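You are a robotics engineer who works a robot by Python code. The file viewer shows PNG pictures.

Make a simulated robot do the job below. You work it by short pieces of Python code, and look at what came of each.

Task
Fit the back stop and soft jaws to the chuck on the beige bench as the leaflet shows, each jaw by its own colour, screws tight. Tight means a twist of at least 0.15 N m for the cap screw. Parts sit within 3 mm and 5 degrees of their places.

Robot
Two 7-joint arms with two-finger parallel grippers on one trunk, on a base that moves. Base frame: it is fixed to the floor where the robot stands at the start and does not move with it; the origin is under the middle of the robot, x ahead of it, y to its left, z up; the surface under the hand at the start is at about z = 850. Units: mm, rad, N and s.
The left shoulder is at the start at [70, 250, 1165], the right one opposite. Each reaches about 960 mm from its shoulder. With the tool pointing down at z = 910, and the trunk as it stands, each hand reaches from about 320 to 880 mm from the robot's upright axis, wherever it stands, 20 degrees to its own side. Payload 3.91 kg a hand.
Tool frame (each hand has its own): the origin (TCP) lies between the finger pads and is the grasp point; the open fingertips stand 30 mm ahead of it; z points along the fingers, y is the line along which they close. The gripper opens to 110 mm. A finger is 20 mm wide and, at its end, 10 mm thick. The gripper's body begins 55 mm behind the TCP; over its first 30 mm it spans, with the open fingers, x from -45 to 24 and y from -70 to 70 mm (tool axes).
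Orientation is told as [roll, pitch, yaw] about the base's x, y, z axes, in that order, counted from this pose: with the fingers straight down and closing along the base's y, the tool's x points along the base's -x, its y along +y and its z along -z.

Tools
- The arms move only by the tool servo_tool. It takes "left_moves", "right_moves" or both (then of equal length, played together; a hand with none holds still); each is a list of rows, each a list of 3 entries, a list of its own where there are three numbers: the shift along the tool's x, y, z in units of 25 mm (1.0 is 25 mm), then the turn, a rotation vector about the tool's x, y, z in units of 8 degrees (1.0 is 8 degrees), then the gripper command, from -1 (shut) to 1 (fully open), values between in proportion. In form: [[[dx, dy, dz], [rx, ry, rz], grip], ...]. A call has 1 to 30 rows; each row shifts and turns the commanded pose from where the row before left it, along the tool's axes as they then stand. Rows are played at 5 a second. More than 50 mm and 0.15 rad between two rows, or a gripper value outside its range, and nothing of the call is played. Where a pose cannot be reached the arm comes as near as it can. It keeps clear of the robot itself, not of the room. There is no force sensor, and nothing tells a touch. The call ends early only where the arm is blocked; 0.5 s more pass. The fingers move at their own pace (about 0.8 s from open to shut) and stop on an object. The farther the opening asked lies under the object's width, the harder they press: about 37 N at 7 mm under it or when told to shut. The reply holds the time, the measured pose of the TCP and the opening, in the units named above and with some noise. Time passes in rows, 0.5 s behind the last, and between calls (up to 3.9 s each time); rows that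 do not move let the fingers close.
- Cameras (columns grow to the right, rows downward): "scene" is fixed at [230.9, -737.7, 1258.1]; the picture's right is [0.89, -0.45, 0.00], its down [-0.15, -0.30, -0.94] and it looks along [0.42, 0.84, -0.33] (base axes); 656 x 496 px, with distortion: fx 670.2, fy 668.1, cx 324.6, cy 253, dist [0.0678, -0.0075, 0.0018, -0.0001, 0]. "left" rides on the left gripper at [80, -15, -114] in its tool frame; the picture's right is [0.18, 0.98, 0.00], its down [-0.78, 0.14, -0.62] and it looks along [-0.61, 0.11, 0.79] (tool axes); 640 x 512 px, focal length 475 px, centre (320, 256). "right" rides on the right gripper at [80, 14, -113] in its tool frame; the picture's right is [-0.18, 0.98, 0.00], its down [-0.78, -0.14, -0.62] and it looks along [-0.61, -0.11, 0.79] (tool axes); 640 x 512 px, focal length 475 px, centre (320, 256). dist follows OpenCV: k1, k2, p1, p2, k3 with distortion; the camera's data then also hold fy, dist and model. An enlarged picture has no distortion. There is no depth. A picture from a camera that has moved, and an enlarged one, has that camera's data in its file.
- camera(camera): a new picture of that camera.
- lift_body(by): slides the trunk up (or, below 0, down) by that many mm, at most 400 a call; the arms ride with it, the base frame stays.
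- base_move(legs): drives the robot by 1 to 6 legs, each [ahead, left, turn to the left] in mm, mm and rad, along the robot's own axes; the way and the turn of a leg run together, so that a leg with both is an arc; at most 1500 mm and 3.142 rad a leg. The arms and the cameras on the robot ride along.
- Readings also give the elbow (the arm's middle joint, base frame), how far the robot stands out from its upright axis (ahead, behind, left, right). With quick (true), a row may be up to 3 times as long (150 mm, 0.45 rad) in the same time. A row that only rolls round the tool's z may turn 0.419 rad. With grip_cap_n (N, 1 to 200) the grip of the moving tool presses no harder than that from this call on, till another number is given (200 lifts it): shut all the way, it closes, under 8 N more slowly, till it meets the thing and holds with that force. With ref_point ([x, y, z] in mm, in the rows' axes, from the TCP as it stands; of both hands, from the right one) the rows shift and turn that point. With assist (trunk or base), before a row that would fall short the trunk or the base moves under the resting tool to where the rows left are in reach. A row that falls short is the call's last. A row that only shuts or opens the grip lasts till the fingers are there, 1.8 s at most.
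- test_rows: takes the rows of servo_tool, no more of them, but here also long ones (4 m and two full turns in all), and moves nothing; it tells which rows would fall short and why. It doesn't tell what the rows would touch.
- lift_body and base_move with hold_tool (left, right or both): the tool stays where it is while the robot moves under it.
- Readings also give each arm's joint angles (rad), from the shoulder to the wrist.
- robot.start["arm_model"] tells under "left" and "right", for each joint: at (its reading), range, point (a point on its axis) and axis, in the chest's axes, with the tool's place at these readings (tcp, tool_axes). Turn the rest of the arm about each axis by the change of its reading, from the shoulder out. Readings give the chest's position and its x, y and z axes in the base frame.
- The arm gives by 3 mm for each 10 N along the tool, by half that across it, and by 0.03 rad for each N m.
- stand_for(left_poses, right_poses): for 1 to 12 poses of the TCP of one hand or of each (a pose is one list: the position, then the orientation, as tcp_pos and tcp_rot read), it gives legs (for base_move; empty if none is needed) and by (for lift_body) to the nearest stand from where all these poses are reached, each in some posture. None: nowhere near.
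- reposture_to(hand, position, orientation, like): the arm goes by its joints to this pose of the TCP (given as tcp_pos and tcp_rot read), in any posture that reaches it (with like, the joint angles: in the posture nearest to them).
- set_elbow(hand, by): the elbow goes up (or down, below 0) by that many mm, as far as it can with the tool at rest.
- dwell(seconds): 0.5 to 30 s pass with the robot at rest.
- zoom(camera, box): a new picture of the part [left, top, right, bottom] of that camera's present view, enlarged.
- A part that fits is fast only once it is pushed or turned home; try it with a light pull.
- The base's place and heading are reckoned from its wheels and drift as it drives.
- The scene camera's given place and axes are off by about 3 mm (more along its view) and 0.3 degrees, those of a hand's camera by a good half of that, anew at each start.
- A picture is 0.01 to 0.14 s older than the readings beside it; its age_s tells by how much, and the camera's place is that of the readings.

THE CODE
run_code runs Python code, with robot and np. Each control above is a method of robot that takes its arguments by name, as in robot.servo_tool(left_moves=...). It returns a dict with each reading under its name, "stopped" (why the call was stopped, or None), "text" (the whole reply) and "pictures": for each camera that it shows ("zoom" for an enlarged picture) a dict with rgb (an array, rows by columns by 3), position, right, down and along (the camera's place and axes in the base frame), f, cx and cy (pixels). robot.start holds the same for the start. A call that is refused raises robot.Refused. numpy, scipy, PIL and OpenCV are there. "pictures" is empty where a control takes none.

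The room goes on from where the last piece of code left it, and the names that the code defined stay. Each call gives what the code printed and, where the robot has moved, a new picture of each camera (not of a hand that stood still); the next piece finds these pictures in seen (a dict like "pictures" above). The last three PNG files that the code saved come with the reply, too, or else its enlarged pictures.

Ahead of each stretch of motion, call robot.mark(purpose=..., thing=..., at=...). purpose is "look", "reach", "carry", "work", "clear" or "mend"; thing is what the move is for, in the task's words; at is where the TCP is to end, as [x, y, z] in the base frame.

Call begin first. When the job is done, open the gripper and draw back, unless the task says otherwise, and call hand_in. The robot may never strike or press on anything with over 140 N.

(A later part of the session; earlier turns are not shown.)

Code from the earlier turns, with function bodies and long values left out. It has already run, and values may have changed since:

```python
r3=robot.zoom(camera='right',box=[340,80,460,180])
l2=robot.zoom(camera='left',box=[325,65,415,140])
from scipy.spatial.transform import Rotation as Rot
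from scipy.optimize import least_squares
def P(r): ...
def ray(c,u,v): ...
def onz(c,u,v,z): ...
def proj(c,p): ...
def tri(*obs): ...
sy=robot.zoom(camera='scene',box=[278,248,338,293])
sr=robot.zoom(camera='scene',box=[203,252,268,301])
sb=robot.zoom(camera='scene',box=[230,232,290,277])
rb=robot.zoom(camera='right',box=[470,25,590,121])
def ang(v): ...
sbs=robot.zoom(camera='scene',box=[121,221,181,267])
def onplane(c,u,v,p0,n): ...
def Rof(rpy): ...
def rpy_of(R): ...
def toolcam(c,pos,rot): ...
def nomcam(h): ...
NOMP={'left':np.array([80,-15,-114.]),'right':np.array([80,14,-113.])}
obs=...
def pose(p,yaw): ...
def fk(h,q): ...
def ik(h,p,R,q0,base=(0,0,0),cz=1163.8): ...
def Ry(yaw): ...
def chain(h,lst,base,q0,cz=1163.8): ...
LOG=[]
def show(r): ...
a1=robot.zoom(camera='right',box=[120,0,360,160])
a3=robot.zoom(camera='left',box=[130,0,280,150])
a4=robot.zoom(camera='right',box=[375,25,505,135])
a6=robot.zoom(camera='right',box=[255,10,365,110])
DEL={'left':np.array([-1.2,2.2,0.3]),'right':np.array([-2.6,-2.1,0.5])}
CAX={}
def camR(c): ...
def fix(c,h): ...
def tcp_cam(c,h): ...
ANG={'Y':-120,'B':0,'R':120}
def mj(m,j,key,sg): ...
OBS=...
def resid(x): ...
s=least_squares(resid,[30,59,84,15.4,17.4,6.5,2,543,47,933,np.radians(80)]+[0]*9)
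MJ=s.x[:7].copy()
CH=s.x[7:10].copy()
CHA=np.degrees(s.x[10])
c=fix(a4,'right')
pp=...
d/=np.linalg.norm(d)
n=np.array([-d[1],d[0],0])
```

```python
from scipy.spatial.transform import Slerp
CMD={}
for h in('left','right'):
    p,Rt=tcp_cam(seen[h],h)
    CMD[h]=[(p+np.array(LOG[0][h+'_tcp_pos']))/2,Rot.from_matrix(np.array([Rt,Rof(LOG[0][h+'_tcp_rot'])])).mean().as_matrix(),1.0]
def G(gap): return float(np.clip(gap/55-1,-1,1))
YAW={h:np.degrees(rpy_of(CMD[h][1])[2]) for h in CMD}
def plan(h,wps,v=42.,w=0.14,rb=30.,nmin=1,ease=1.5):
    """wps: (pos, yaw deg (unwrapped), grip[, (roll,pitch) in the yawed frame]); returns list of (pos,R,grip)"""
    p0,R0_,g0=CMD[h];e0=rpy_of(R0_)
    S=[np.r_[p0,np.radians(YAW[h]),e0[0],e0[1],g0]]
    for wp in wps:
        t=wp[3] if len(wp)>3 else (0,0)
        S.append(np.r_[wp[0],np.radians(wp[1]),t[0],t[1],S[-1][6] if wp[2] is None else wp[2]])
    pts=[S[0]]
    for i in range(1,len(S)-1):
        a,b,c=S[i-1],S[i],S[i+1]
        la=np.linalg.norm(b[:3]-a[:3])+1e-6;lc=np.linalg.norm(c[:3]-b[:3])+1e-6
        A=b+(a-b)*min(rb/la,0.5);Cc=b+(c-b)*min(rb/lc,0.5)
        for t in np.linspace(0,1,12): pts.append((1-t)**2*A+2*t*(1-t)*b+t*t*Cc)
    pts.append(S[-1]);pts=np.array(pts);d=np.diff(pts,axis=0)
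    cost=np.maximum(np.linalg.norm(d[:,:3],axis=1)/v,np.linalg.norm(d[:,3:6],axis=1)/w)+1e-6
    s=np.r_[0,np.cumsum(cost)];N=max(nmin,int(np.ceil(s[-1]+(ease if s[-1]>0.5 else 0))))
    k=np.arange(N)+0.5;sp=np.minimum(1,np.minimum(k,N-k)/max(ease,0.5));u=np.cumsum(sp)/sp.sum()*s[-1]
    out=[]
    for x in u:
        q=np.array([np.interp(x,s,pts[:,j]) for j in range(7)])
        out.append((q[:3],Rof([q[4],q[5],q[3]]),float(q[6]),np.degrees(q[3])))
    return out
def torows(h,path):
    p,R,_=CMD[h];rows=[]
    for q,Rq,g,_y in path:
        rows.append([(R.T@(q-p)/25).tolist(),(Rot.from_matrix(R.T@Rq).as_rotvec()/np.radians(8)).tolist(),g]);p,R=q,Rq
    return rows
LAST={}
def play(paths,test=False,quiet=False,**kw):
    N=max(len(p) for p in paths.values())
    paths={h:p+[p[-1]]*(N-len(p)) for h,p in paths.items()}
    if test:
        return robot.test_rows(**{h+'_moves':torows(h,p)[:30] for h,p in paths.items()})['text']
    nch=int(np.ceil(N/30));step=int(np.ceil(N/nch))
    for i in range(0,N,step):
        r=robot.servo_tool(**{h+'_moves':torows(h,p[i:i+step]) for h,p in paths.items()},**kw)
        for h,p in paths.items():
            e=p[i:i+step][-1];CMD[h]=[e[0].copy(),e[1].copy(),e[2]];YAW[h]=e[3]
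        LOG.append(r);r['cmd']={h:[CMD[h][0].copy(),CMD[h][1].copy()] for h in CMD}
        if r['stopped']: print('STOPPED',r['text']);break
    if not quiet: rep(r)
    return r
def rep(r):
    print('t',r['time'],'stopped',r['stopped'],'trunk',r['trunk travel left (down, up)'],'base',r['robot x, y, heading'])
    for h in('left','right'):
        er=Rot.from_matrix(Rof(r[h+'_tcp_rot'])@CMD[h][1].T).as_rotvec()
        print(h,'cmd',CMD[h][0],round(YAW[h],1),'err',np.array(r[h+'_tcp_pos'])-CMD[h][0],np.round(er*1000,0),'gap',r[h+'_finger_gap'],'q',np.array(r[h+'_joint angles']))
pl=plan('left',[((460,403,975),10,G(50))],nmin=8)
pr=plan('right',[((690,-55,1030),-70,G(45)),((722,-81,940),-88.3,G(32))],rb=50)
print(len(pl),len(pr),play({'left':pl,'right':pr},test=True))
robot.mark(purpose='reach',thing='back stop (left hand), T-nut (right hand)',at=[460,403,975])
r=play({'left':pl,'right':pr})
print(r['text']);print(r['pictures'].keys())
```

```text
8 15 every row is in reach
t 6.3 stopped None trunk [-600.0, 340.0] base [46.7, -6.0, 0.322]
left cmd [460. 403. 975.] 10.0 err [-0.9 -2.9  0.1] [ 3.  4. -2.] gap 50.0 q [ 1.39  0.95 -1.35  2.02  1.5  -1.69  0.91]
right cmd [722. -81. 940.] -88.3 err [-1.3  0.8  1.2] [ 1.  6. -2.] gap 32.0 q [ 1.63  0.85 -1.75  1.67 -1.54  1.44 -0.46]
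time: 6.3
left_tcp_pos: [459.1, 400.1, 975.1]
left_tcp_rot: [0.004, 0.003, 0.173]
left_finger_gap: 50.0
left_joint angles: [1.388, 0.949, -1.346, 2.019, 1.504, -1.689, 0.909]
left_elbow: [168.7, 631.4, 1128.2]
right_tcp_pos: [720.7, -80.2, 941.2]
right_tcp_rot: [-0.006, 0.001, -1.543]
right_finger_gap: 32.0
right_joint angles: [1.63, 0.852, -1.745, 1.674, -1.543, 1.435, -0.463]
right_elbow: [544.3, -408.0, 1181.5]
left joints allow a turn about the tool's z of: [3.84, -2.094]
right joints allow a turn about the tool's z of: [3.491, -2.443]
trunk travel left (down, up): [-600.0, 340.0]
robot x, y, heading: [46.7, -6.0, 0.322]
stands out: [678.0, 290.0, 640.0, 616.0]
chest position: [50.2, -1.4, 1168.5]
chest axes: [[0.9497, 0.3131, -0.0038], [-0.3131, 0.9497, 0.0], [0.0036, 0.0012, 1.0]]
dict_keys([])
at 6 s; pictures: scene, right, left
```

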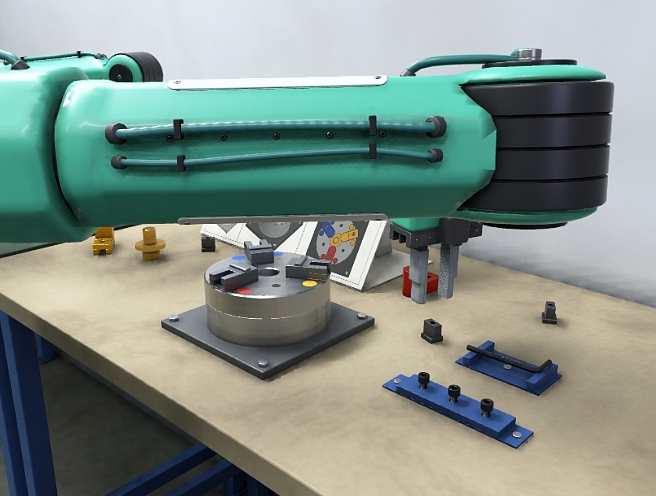

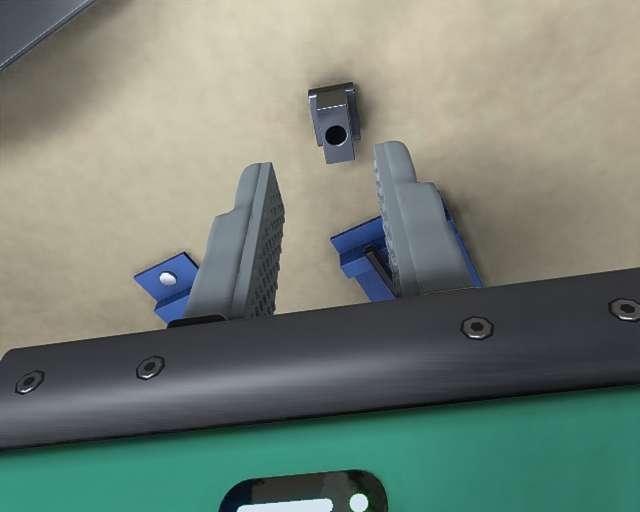

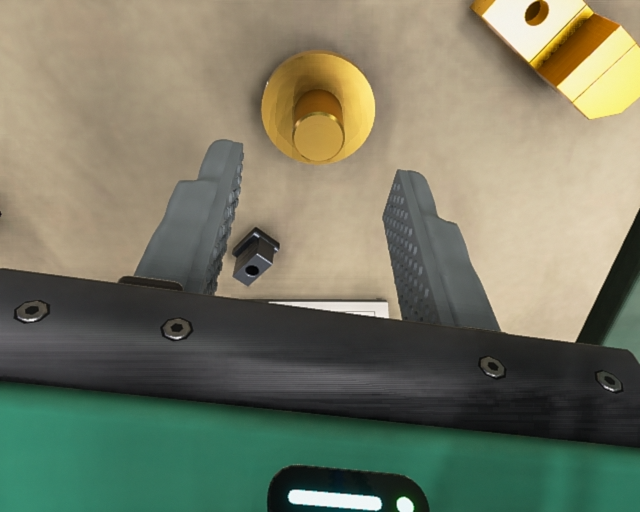

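```python
b1=robot.zoom(camera='left',box=[200,40,440,232])
b2=robot.zoom(camera='right',box=[235,70,425,222])
b3=robot.zoom(camera='scene',box=[375,215,495,350])
for h in('left','right'):
    p,Rt=tcp_cam(seen[h],h);print(h,p-CMD[h][0],1000*Rot.from_matrix(Rt@CMD[h][1].T).as_rotvec())
```

```text
left [-0.89 -1.42  0.37] [ 2.95  4.16 -0.39]
right [-0.3   0.82  0.51] [ 0.63  5.06 -2.51]
at 6 s; pictures: 065_zoom.png, 066_zoom.png, 067_zoom.png
```

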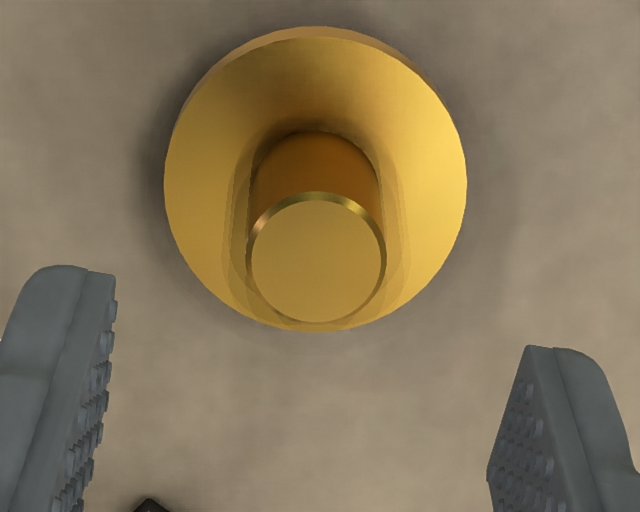

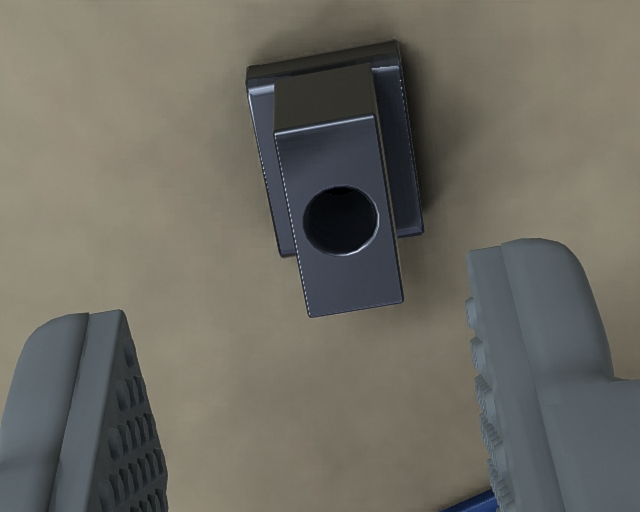

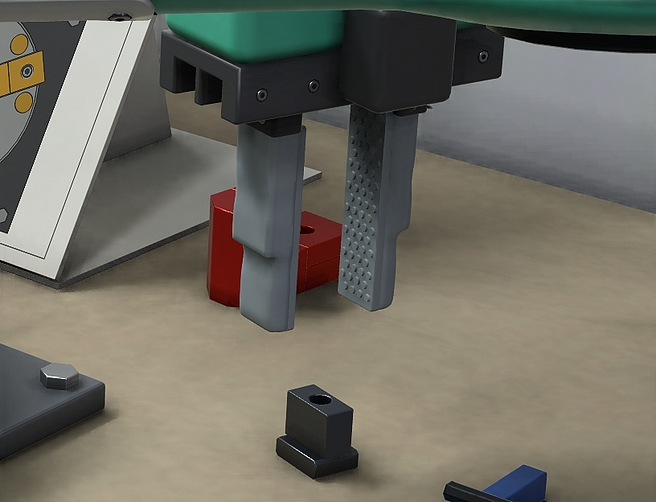

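```python
b4=robot.zoom(camera='right',box=[280,76,390,164+4])
b5=robot.zoom(camera='left',box=[460,0,640,144])
b6=robot.zoom(camera='left',box=[210,220,300,292])
```

```text
at 6 s; pictures: 068_zoom.png, 069_zoom.png, 070_zoom.png
```

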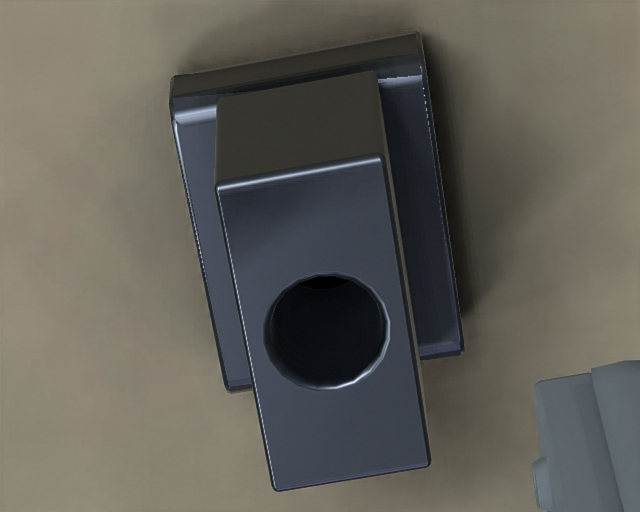

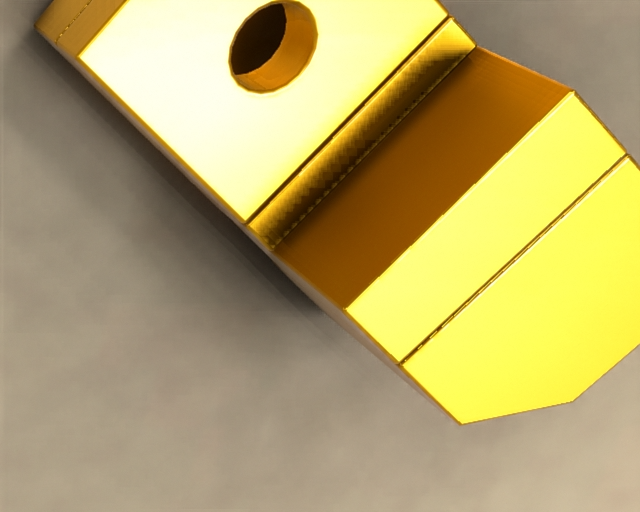

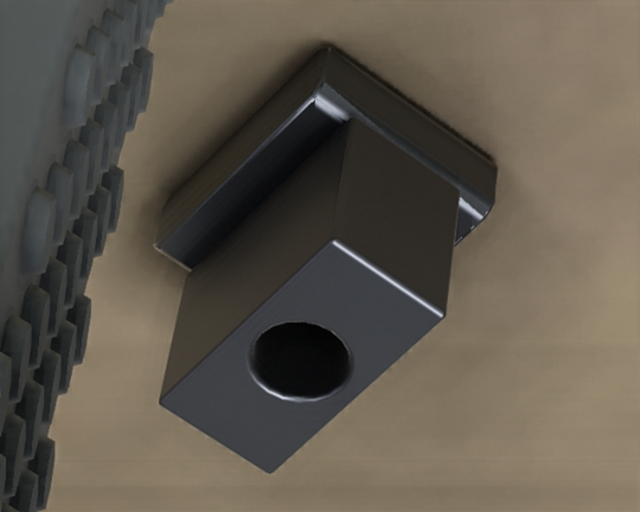

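```python
FO={'right':[(z,uv,xx,sg,55.) for z,uv,(xx,sg) in obs['right']]+[(b2,(123,309),10,-1,16.),(b2,(169,473),-10,-1,16.),(b2,(468,251),10,1,16.)],
    'left':[(z,uv,xx,sg,55.) for z,uv,(xx,sg) in obs['left']]+[(b1,(116,275),10,-1,25.),(b1,(528,344),10,1,25.),(b1,(485,478),-10,1,25.)]}
DROT={h:np.zeros(3) for h in FO}
def tcam(z,h,d=None,dr=None):
    """camera of picture z in the tool frame"""
    c=dict(P(z));M=Rot.from_rotvec(DROT[h] if dr is None else dr).as_matrix()@CAX[h]
    c['position']=NOMP[h]+(DEL[h] if d is None else d);c['right'],c['down'],c['along']=M.T;return c
def res(x):
    out=[]
    for i,h in enumerate(('left','right')):
        for z,uv,xx,sg,hg in FO[h]:
            c=tcam(z,h,x[6*i:6*i+3],x[6*i+3:6*i+6])
            out+=list((proj(c,[xx*x[13],sg*(hg+x[12]),30])-uv)/1.5)
        out+=list(x[6*i:6*i+3]/2)+list(x[6*i+3:6*i+6]/0.003)
    return out
s=least_squares(res,[0]*12+[0.5,1]);print(s.x[:3],s.x[3:6]*1000,s.x[6:9],s.x[9:12]*1000,s.x[12:]);print(s.fun)
DEL={'left':s.x[:3].copy(),'right':s.x[6:9].copy()};DROT={'left':s.x[3:6].copy(),'right':s.x[9:12].copy()}
def rebase(h,dp=(0,0,0),dr=(0,0,0)):
    CMD[h][0]=CMD[h][0]+np.array(dp);CMD[h][1]=Rot.from_rotvec(np.array(dr)/1000).as_matrix()@CMD[h][1]
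    y=np.degrees(rpy_of(CMD[h][1])[2]);YAW[h]+=(y-YAW[h]+180)%360-180
rebase('left',(-0.9,-2.1,0.3),(3,4,-1));rebase('right',(-0.8,0.8,0.8),(0.8,5.3,-2.2))
def wcam(z,h,pose=None):
    """camera of picture z in the base frame, from the commanded pose"""
    p,R=(CMD[h][0],CMD[h][1]) if pose is None else pose
    c=tcam(z,h);c['position']=p+R@c['position']
    for k in('right','down','along'): c[k]=R@c[k]
    return c
def fitpts(c,model,uvs,p0,yaw0,fixz=False,fixyaw=False):
    model=np.array(model,float);uvs=np.array(uvs,float)
    def f(x):
        Rz=Rot.from_euler('z',np.radians(x[3])).as_matrix()
        return np.r_[(proj(c,x[:3]+model@Rz.T)-uvs).ravel(),(x[2]-p0[2])*(1e3 if fixz else 0),(x[3]-yaw0)*(1e3 if fixyaw else 0)]
    s=least_squares(f,np.r_[p0,yaw0]);return s.x[:3],s.x[3],round(float(np.sqrt(np.mean(s.fun[:-2]**2))),2)
c=wcam(b4,'right')
for z in(874,875,876):
    pp=[onz(c,*p,z) for p in[(216,185),(384,154),(431,466),(274,492)]];print(z,np.mean(pp,0),[round(np.linalg.norm(pp[i]-pp[i-1]),2) for i in range(4)],ang(pp[0]-pp[3]+pp[1]-pp[2]))
c=wcam(b1,'left')
for z in(905,906):
    print(onz(c,318,261,z),np.linalg.norm(onz(c,246,262,z-1)-onz(c,386,258,z-1)))
print('flange',(onz(c,164,180,878)+onz(c,467,185,878))/2,np.linalg.norm(onz(c,164,180,878)-onz(c,467,185,878)))
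# fingertip height over the T-nut, from the scene camera
for uv,pt in [((292,331),(-10,-16.5)),((373,311),(-10,16.5)),((339,293),(10,16.5))]:
    p=CMD['right'][0]+CMD['right'][1]@np.array([*pt,30]);print(p,proj(b3,p),uv)
print(proj(b3,np.mean(pp,0)),(320,400))
```

```text
[-1.06  1.55  0.01] [ 0.32  1.25 -2.89] [-1.99 -2.71  0.47] [-0.21 -2.32  1.6 ] [0.91 0.98]
[-0.25  1.06 -0.12 -0.38 -0.18  1.26  0.38  0.02 -0.23 -0.09 -0.45  0.06  1.16 -3.36 -0.53  0.77  0.    0.11  0.42 -0.96 -0.58 -0.75  1.09  0.71 -0.72 -0.04
  0.4   0.87  0.34 -1.06 -0.44  1.15 -0.1  -0.85 -1.   -1.35  0.24 -0.07 -0.77  0.53]
874 [724.83 -81.32 874.  ] [np.float64(23.89), np.float64(11.79), np.float64(23.94), np.float64(11.85)] 91.59575620877112
875 [724.87 -80.88 875.  ] [np.float64(23.75), np.float64(11.72), np.float64(23.81), np.float64(11.79)] 91.59575620877143
876 [724.9  -80.44 876.  ] [np.float64(23.62), np.float64(11.65), np.float64(23.68), np.float64(11.72)] 91.59575620877118
[460.17 402.51 905.  ] 21.73503217768629
[459.76 402.36 906.  ] 21.61787003873456
flange [458.14 401.47 878.  ] 51.57019810512989
[704.82 -90.63 910.88] [302.8  324.55] (292, 331)
[737.81 -89.72 910.7 ] [378.85 307.12] (373, 311)
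[737.26 -69.73 910.72] [343.92 287.62] (339, 293)
[327.78 393.63] (320, 400)
at 6 s; pictures: none, as the robot has not moved
```

```python
def grip(h,g,n=1): return [(CMD[h][0].copy(),CMD[h][1].copy(),g,YAW[h])]*n
def addgrip(path,g,n=1): return path+[(path[-1][0],path[-1][1],g,path[-1][3])]*n
pl=plan('left',[((460,402.4,919),10,G(40))],v=20,nmin=4)
pr=plan('right',[((724.9,-80.6,899.2),-88.4,G(24))],v=20,nmin=len(pl))
robot.mark(purpose='reach',thing='back stop (left hand), T-nut (right hand)',at=[460,402.4,919])
r=play({'left':addgrip(pl,-1),'right':addgrip(pr,-1)})
g1=robot.zoom(camera='right',box=[275,125,385,213])
g2=robot.zoom(camera='scene',box=[403,300,463,350])
g3=robot.zoom(camera='left',box=[220,90,420,250])
```

```text
t 8.3 stopped None trunk [-600.0, 340.0] base [46.7, -6.0, 0.322]
left cmd [460.  402.4 919. ] 10.0 err [-1.4 -1.   0.9] [-2.  2. -2.] gap 0.0 q [ 1.29  0.95 -1.38  2.    1.41 -1.6   0.89]
right cmd [724.9 -80.6 899.2] -88.4 err [0.3 0.9 0.3] [ 4. -3. -1.] gap 11.4 q [ 1.59  0.84 -1.79  1.65 -1.58  1.36 -0.47]
at 8 s; pictures: scene, right, left, 072_zoom.png, 073_zoom.png, 074_zoom.png
```

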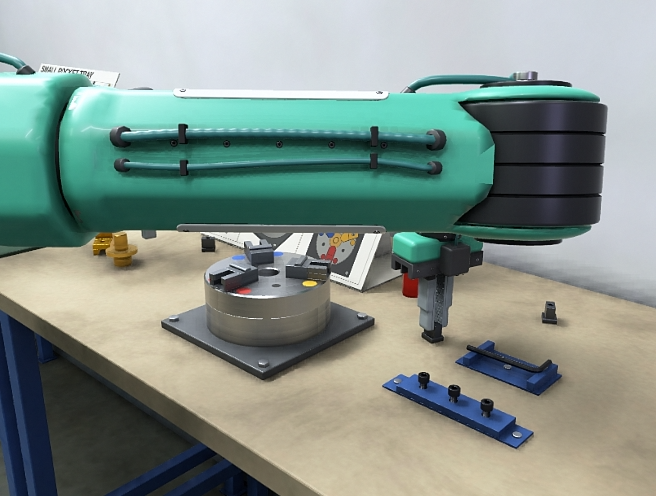

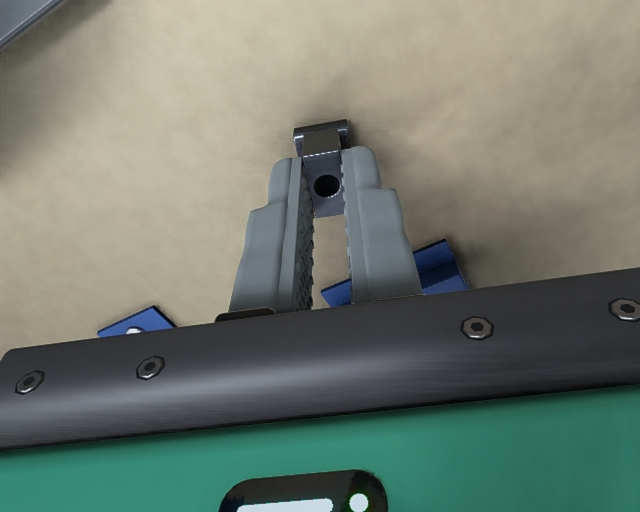

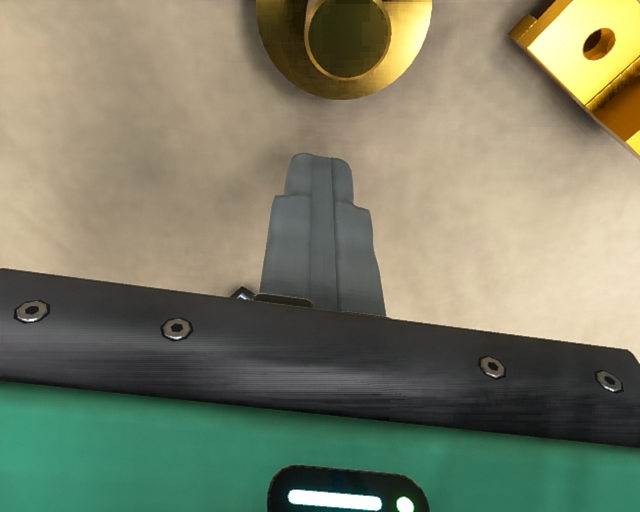

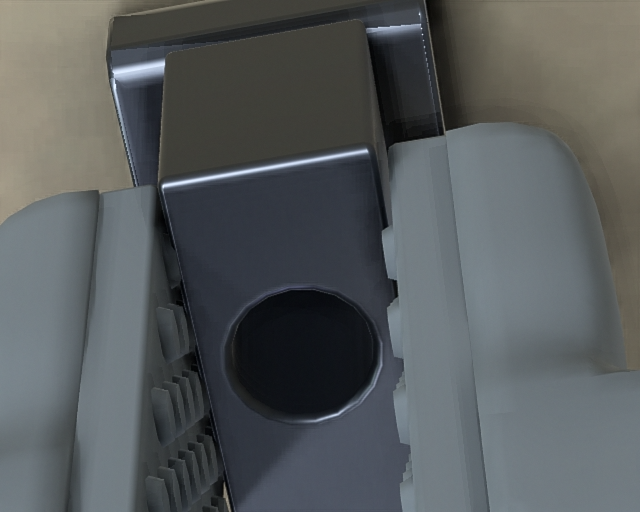

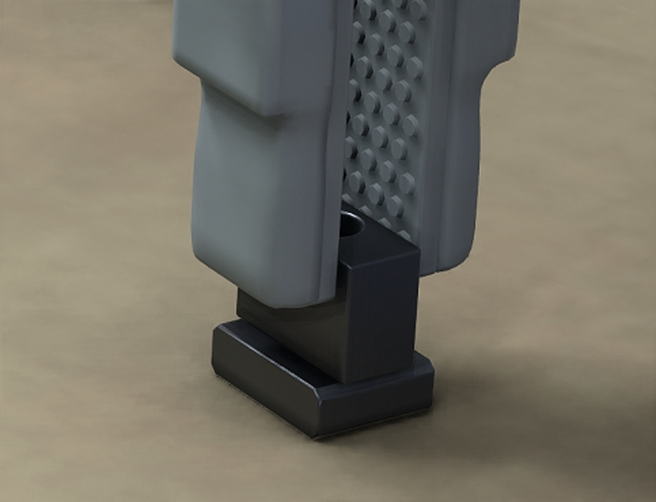

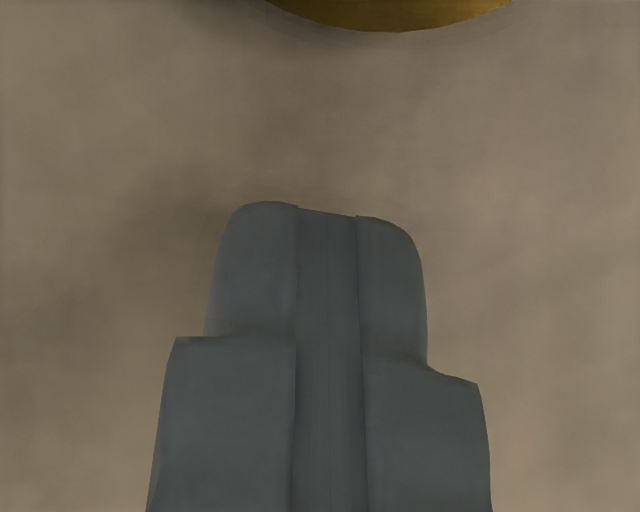

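```python
g4=robot.zoom(camera='left',box=[245,0,445,160])
g5=robot.zoom(camera='scene',box=[85,215,175,283])
c=wcam(seen['left'],'left')
print(onz(c,348,35,906),onz(c,345,-5,878))
print(LOG[-1]['text'])
```

```text
[409.53 392.25 906.  ] [405.36 391.01 878.  ]
time: 8.3
left_tcp_pos: [458.6, 401.4, 919.9]
left_tcp_rot: [-0.002, 0.002, 0.173]
left_finger_gap: 0.0
left_joint angles: [1.295, 0.951, -1.384, 2.004, 1.408, -1.6, 0.89]
left_elbow: [165.8, 629.6, 1103.4]
right_tcp_pos: [725.2, -79.7, 899.5]
right_tcp_rot: [0.003, 0.004, -1.544]
right_finger_gap: 11.4
right_joint angles: [1.587, 0.84, -1.787, 1.649, -1.581, 1.36, -0.469]
right_elbow: [546.8, -403.0, 1167.3]
left joints allow a turn about the tool's z of: [3.84, -2.094]
right joints allow a turn about the tool's z of: [3.491, -2.443]
trunk travel left (down, up): [-600.0, 340.0]
robot x, y, heading: [46.7, -6.0, 0.322]
stands out: [682.0, 290.0, 640.0, 614.0]
chest position: [50.1, -2.4, 1167.6]
chest axes: [[0.9497, 0.3131, -0.0039], [-0.3131, 0.9497, 0.0], [0.0037, 0.0013, 1.0]]
at 8 s; pictures: 076_zoom.png, 077_zoom.png
```

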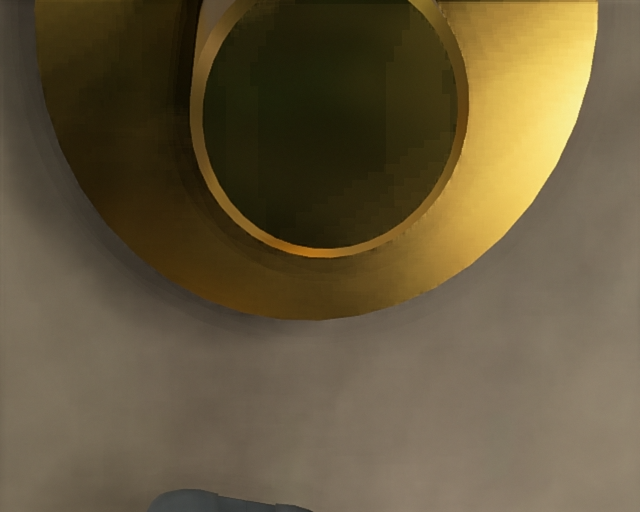

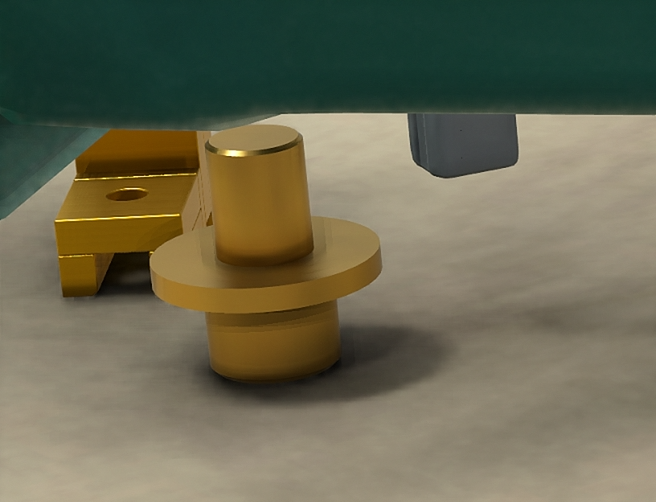

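```python
def fitcircle(c,uvs,z):
    pp=np.array([onz(c,*p,z) for p in uvs])[:,:2]
    s=least_squares(lambda x:np.linalg.norm(pp-x[:2],axis=1)-x[2],np.r_[pp.mean(0),5]);return s.x,round(float(np.std(s.fun)),2)
c=wcam(g4,'left')
print(fitcircle(c,[(204,110),(457,110),(328,248),(240,208),(420,205)],906))
print(fitcircle(c,[(35,20),(597,20),(305,321),(100,218),(520,222)],878))
print(proj(g5,[460,402.4,889]),proj(g5,[409.5,392.3,906]))
robot.mark(purpose='mend',thing='back stop',at=[409.3,392.2,917])
pl=grip('left',G(44))+plan('left',[((409.3,392.2,917),10,G(44))],v=20,nmin=4)
pl=[(p,R,G(44),y) for p,R,g,y in pl]
r=play({'left':pl})
g3=robot.zoom(camera='left',box=[220,90,420,250])
```

```text
(array([409.95, 392.51,   9.83]), 0.05)
(array([410.18, 392.57,  25.89]), 0.11)
[465.76 170.69] [250.42 143.75]
t 10.3 stopped None trunk [-600.0, 340.0] base [46.7, -6.0, 0.322]
left cmd [409.3 392.2 917. ] 10.0 err [-0.8 -0.9 -0.3] [-3.  4. -2.] gap 44.2 q [ 1.28  1.04 -1.4   2.16  1.4  -1.58  0.96]
right cmd [724.9 -80.6 899.2] -88.4 err [0.3 0.8 0.3] [ 4. -3. -1.] gap 11.4 q [ 1.59  0.84 -1.78  1.65 -1.58  1.36 -0.47]
at 10 s; pictures: scene, left, 079_zoom.png
```

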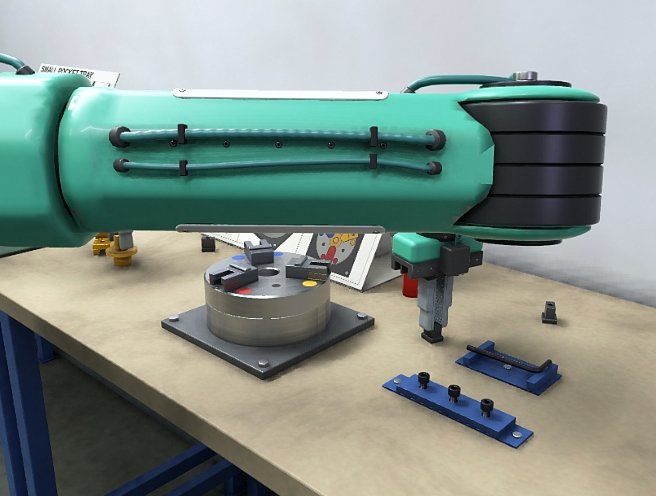

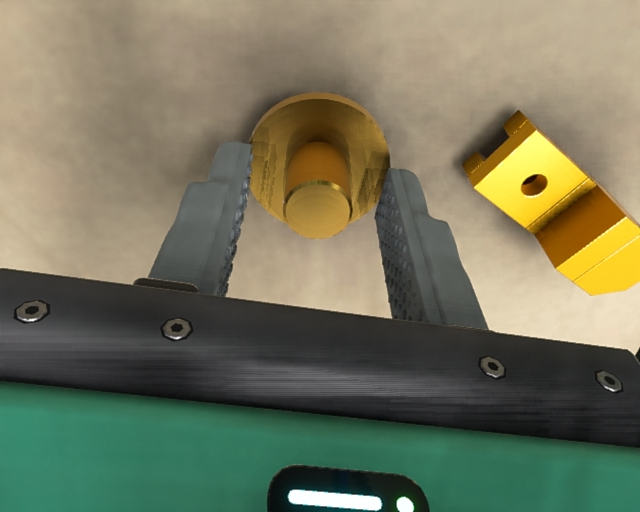

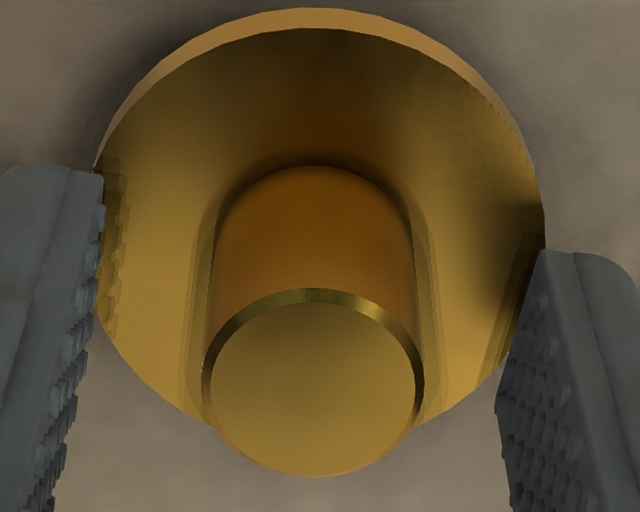

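```python
c=wcam(g3,'left')
print(fitcircle(c,[(211,392),(415,392),(312,303),(312,474)],906),CMD['left'][0])
robot.mark(purpose='reach',thing='back stop',at=[409.3,392.2,917])
r=play({'left':grip('left',G(28))+grip('left',G(18))+grip('left',-1)})
g3=robot.zoom(camera='left',box=[220,90,420,250])
```

```text
(array([409.23, 392.63,   9.87]), 0.05) [409.3 392.2 917. ]
t 11.9 stopped None trunk [-600.0, 340.0] base [46.7, -6.0, 0.322]
left cmd [409.3 392.2 917. ] 10.0 err [-0.5 -0.2  0.3] [-2. -0. -2.] gap 21.2 q [ 1.28  1.04 -1.4   2.16  1.4  -1.58  0.96]
right cmd [724.9 -80.6 899.2] -88.4 err [0.3 0.8 0.3] [ 4. -3. -1.] gap 11.4 q [ 1.59  0.84 -1.78  1.65 -1.58  1.36 -0.47]
at 12 s; pictures: scene, left, 082_zoom.png
```

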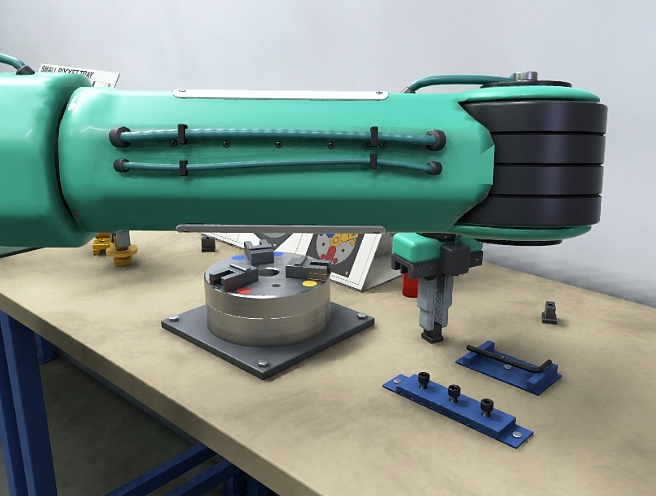

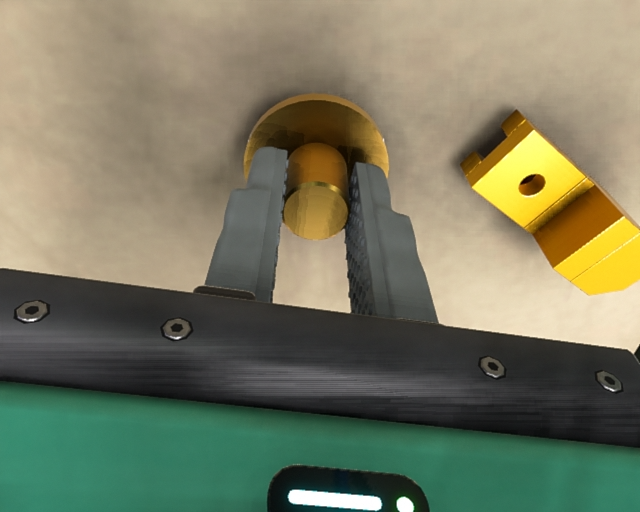

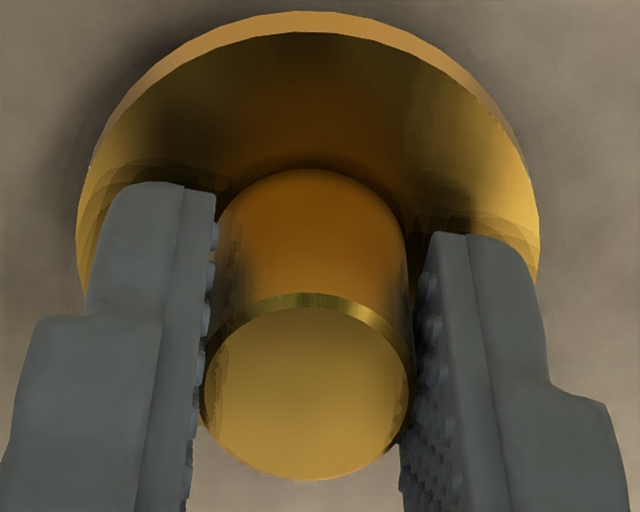

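```python
robot.mark(purpose='carry',thing='back stop',at=[544,50,1022])
pl=plan('left',[((415,375,1000),8,-1),((500,150,1045),0,-1),((544,50,1040),-5,-1),((544,50,1022),-5,-1)],rb=45)
print(len(pl))
r=play({'left':pl})
h1=robot.zoom(camera='left',box=[150,0,500,280])
h2=robot.zoom(camera='scene',box=[215,205,325,295])
```

```text
13
t 15.6 stopped None trunk [-600.0, 340.0] base [46.7, -6.0, 0.322]
left cmd [ 544.   50. 1022.] -5.0 err [-0.7  0.1  0.5] [-2. -6. -1.] gap 21.2 q [ 1.57  0.09 -1.44  1.68  1.57 -1.7   1.19]
right cmd [724.9 -80.6 899.2] -88.4 err [ 0.8 -1.1  0.1] [ 5. -3. -1.] gap 11.4 q [ 1.59  0.84 -1.79  1.65 -1.58  1.36 -0.47]
at 16 s; pictures: scene, left, 085_zoom.png, 086_zoom.png
```

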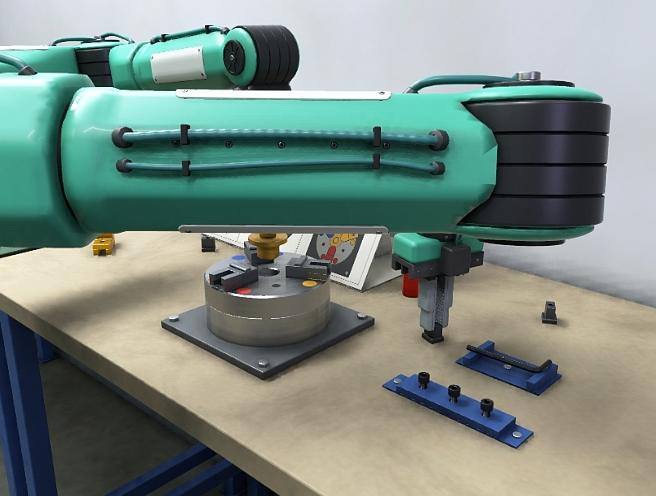

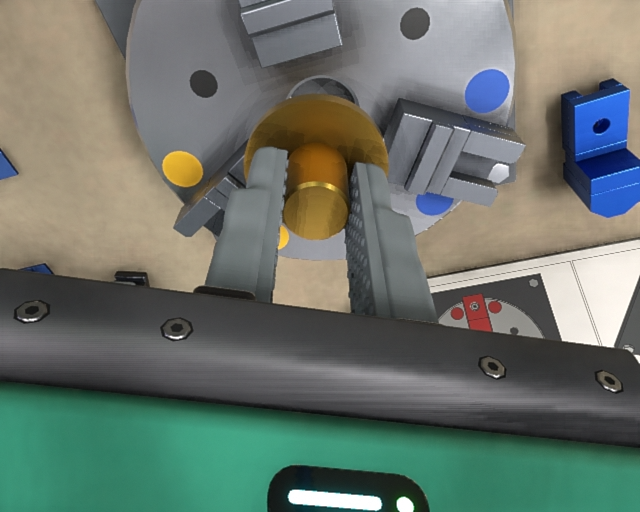

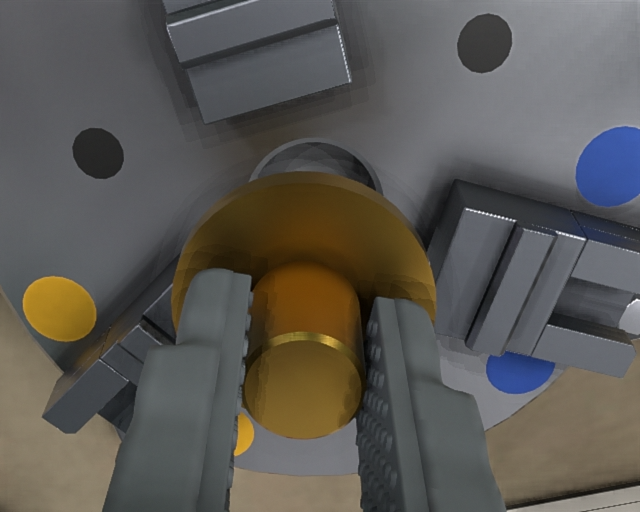

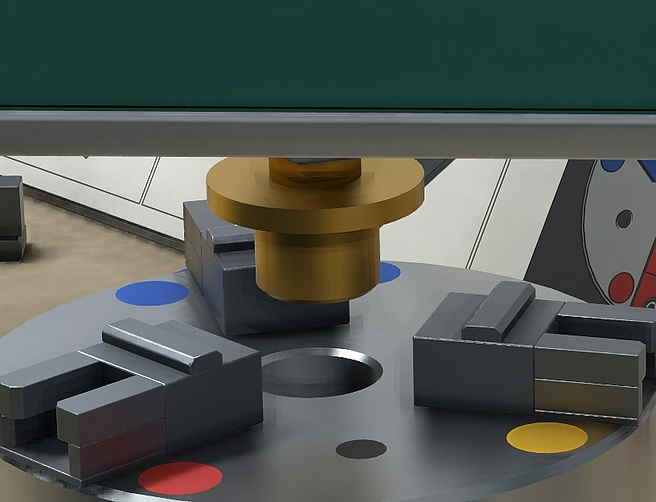

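```python
def cpt(j,key,sg=0):
    if key=='dot': a=np.radians(ANG[j]+sg*23.2);return np.array([71.4*np.cos(a),71.4*np.sin(a),0])
    if key=='dark': a=np.radians(ANG[j]+sg*60);return np.array([51.9*np.cos(a),51.9*np.sin(a),0])
    return mj(MJ,j,key,sg)
def regchuck(c,l,p0=None,**kw):
    return fitpts(c,[cpt(j,k,sg) for j,k,sg,u,v in l],[(u,v) for j,k,sg,u,v in l],CH if p0 is None else p0,CHA,**kw)
for h in('left',):
    p,Rt=tcp_cam(seen[h],h);print(h,p-CMD[h][0],1000*Rot.from_matrix(Rt@CMD[h][1].T).as_rotvec())
rebase('left',(0,0,0),(-2,-5,-1))
c=wcam(h1,'left')
l=[('R','tin',1,205,123),('R','tin',-1,352,83),('B','tin',1,465,209),('B','bin',1,456,179),('B','mid',1,586,238),('B','mid',-1,532,356),('B','out',-1,627,378),('B','slot',1,571,277),('B','slot',-1,549,324),('Y','out',-1,43,417),('Y','mid',-1,99,359),('Y','dot',-1,59,308),('R','dark',1,98,153),('R','dark',-1,484,43)]
print(regchuck(c,l))
print('pin',fitcircle(c,[(246,387),(363,387),(304,341),(304,437)],1011))
print('flange',fitcircle(c,[(304,180),(200,228),(410,233),(174,300),(434,300)],983))
cs=dict(P(h2))
ls=[('Y','tin',-1,413,339),('Y','bin',-1,415,406),('Y','mid',-1,535,348),('Y','out',-1,642,357),('R','tin',1,261,352),('R','bin',1,263,422),('R','mid',1,165,385),('R','out',1,76,416),('Y','dot',-1,547,438),('R','dot',1,180,478),('R','dark',1,361,449),('B','dot',1,152,293)]
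ps=regchuck(cs,ls);print(ps)
# expected shank outline in the scene picture if it were right above the bore
for zz in(955-932.5,):
    t=np.linspace(0,2*np.pi,200);q=proj(cs,ps[0]+np.c_[14.7*np.cos(t),14.7*np.sin(t),np.full(200,zz)]);print(q.min(0),q.max(0))
```

```text
left [-0.15  0.03  1.06] [-0.96 -5.76 -0.3 ]
(array([543.55,  51.84, 932.56]), np.float64(80.53126325282874), 1.17)
pin (array([544.61,  50.05,   9.85]), 0.13)
flange (array([543.85,  49.64,  25.23]), 0.12)
(array([540.47,  48.21, 933.55]), np.float64(79.88504403891385), 1.11)
[250.16 263.91] [373.1  305.32]
at 16 s; pictures: none, as the robot has not moved
```

```python
robot.mark(purpose='carry',thing='back stop',at=[543.2,51.9,975.5])
pl=plan('left',[((543.2,51.9,1006),-5,-1),((543.2,51.9,975.5),-5,-1)],v=8,rb=4)
r=play({'left':pl})
h1=robot.zoom(camera='left',box=[150,0,500,280])
h2=robot.zoom(camera='scene',box=[225,225,315,295])
```

```text
t 17.4 stopped None trunk [-600.0, 340.0] base [46.7, -6.0, 0.322]
left cmd [543.2  51.9 975.5] -5.0 err [-0.8 -0.8  3.1] [1. 3. 1.] gap 21.2 q [ 1.51  0.1  -1.5   1.69  1.51 -1.64  1.18]
right cmd [724.9 -80.6 899.2] -88.4 err [ 0.8 -1.2  0.1] [ 5. -3. -1.] gap 11.4 q [ 1.59  0.84 -1.79  1.65 -1.58  1.36 -0.47]
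at 17 s; pictures: scene, left, 089_zoom.png, 090_zoom.png
```

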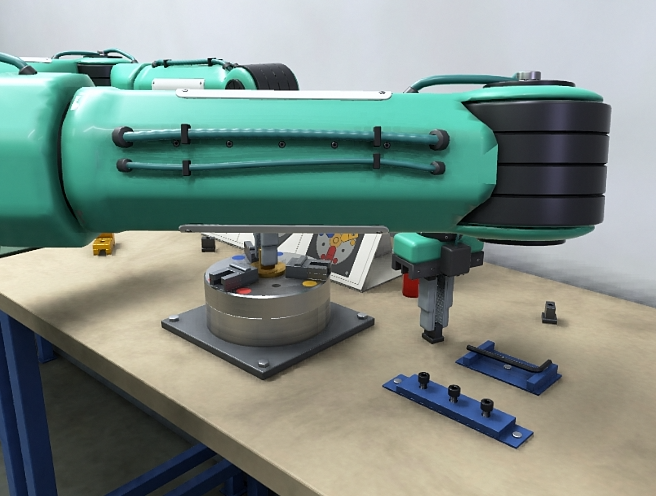

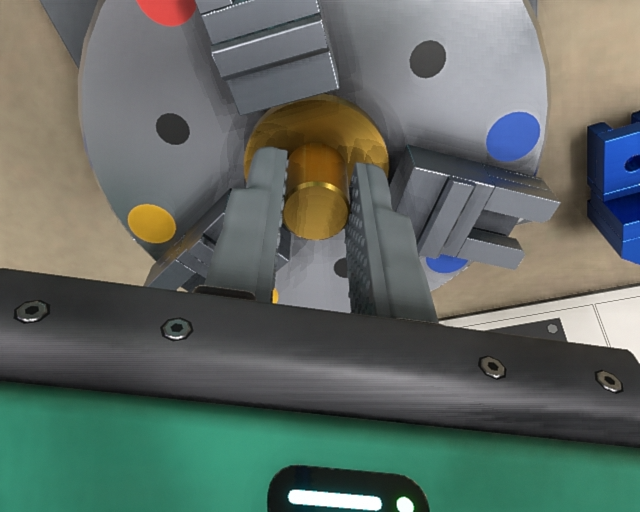

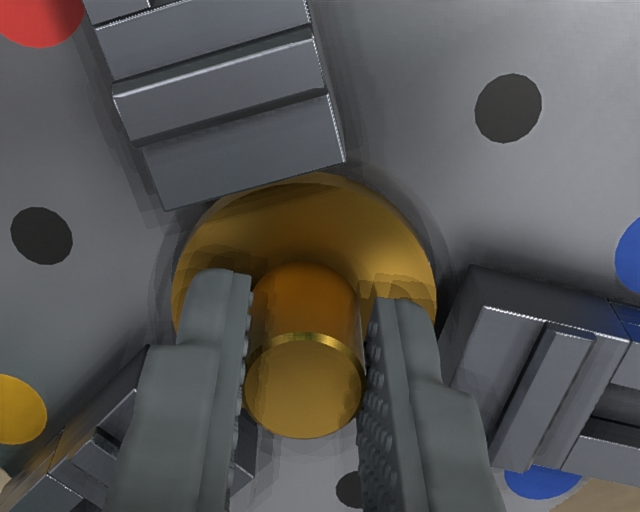

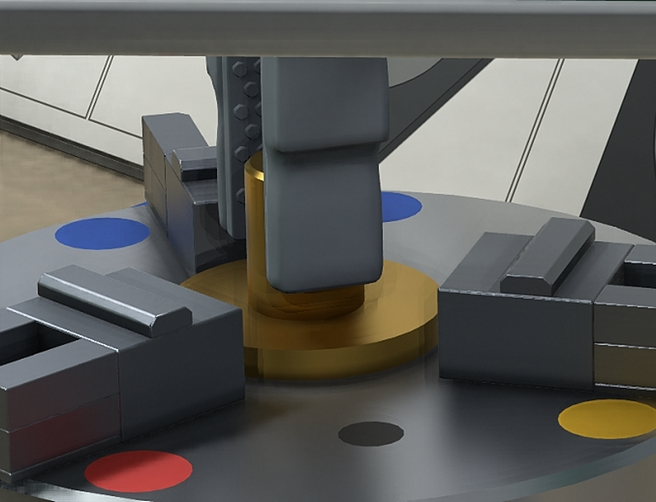

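```python
cs=P(h2);t=np.linspace(0,2*np.pi,400);q=proj(cs,ps[0]+np.c_[25.9*np.cos(t),25.9*np.sin(t),0*t]);print('seated flange front edge',q[np.argmax(q[:,1])])
poseH=(np.array([459.1,400.9,975.3]),Rot.from_rotvec([.003,.004,-.001]).as_matrix()@Ry(10))
c=wcam(b6,'left',poseH);pp=[onz(c,*p,875.8) for p in[(335,239),(446,315),(272,474),(159,403)]];T3=np.mean(pp,0);T3a=ang(pp[3]-pp[0]+pp[2]-pp[1]);print(T3,T3a)
c=wcam(b5,'left',poseH);pp=[onz(c,*p,893) for p in[(344,309),(572,90),(401,364),(627,154),(462,424)]];print('yellow jaw',pp,ang(pp[1]-pp[0]),ang(pp[3]-pp[2]),onz(c,273,46,871))
CH=np.array([543.6,51.8,932.5]);CHA=80.5
def rad(j,r,z,t=0):
    a=np.radians(CHA+ANG[j]);return np.array([CH[0]+r*np.cos(a)-t*np.sin(a),CH[1]+r*np.sin(a)+t*np.cos(a),z])
rebase('left',(-0.7,-0.4,0.5),(0,2,0))
p0=CMD['left'][0]
pl=grip('left',G(31));CMD['left'][2]=G(31)
pl+=plan('left',[((p0[0],p0[1]+3,1035),-5,G(31)),((560,330,1010),-20,G(31)),((T3[0],T3[1],940),T3a,G(30))],rb=35)
CMD['left'][2]=-1
pr=grip('right',-1)+plan('right',[((722,-79,985),-80,-1),(rad('Y',103,985),CHA-120,-1)],v=22,w=0.09,rb=35)
print(len(pl),len(pr));
for a,b in zip(pl,pr): print(a[0],b[0],round(b[3]))
```

```text
seated flange front edge [300.16 385.76]
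[562.47 398.99 875.8 ] -22.472567994096696
yellow jaw [array([410.55, 488.3 , 893.  ]), array([382.7 , 496.52, 893.  ]), array([413.57, 498.71, 893.  ]), array([385.78, 506.78, 893.  ]), array([417.05, 510.42, 893.  ])] 163.55098949426926 163.7899782107534 [390.93 473.87 871.  ]
13 14
[542.5  51.5 976. ] [724.9 -80.6 899.2] -88
[542.5   52.16 989.08] [724.66 -80.47 906.18] -88
[ 542.98   61.69 1025.9 ] [723.96 -80.08 927.13] -86
[ 545.36   99.5  1030.92] [723.25 -79.69 948.07] -84
[ 547.84  138.55 1027.37] [719.64 -77.38 968.41] -80
[ 550.32  177.59 1023.83] [710.15 -71.16 980.47] -76
[ 552.8   216.64 1020.29] [698.98 -63.8  984.5 ] -71
[ 555.28  255.69 1016.74] [687.08 -55.95 985.  ] -66
[ 557.76  294.73 1013.2 ] [675.08 -48.03 985.  ] -61
[ 559.9   332.07 1002.15] [663.08 -40.12 985.  ] -56
[561.15 362.23 977.3 ] [651.08 -32.2  985.  ] -51
[562.14 389.8  949.32] [639.08 -24.28 985.  ] -46
[562.47 398.99 940.  ] [627.08 -16.36 985.  ] -41
at 17 s; pictures: none, as the robot has not moved
```

```python
pl=grip('left',G(32));CMD['left'][2]=G(32)
pl+=plan('left',[((p0[0],p0[1],1045),-5,G(32)),((560,340,1010),-20,G(31)),((T3[0],T3[1],938),T3a,G(30))],rb=30,v=38)
CMD['left'][2]=-1
pr=grip('right',-1)+plan('right',[((722,-79,984),-80,-1),(rad('Y',104,982),CHA-120,-1)],v=22,w=0.09,rb=35)
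robot.mark(purpose='carry',thing='T-nut for the yellow slot (right hand); left hand leaves the back stop for its T-nut',at=rad('Y',104,982).tolist())
r=play({'left':pl,'right':pr})
i1=robot.zoom(camera='right',box=[220,10,420,170])
i2=robot.zoom(camera='scene',box=[280,240,370,308])
i3=robot.zoom(camera='left',box=[265,76,375,164])
```

```text
t 21.7 stopped None trunk [-600.0, 340.0] base [46.7, -6.0, 0.322]
left cmd [562.47 398.99 938.  ] -22.5 err [-0.57  0.91  1.3 ] [1. 2. 1.] gap 29.7 q [ 1.44  0.75 -1.48  1.68  1.48 -1.59  0.22]
right cmd [623.85 -14.35 982.  ] -39.5 err [-0.05 -2.15 -0.3 ] [ 6. -9.  3.] gap 11.4 q [ 1.71  0.78 -1.72  1.93 -1.5   1.48 -1.  ]
at 22 s; pictures: scene, right, left, 093_zoom.png, 094_zoom.png, 095_zoom.png
```

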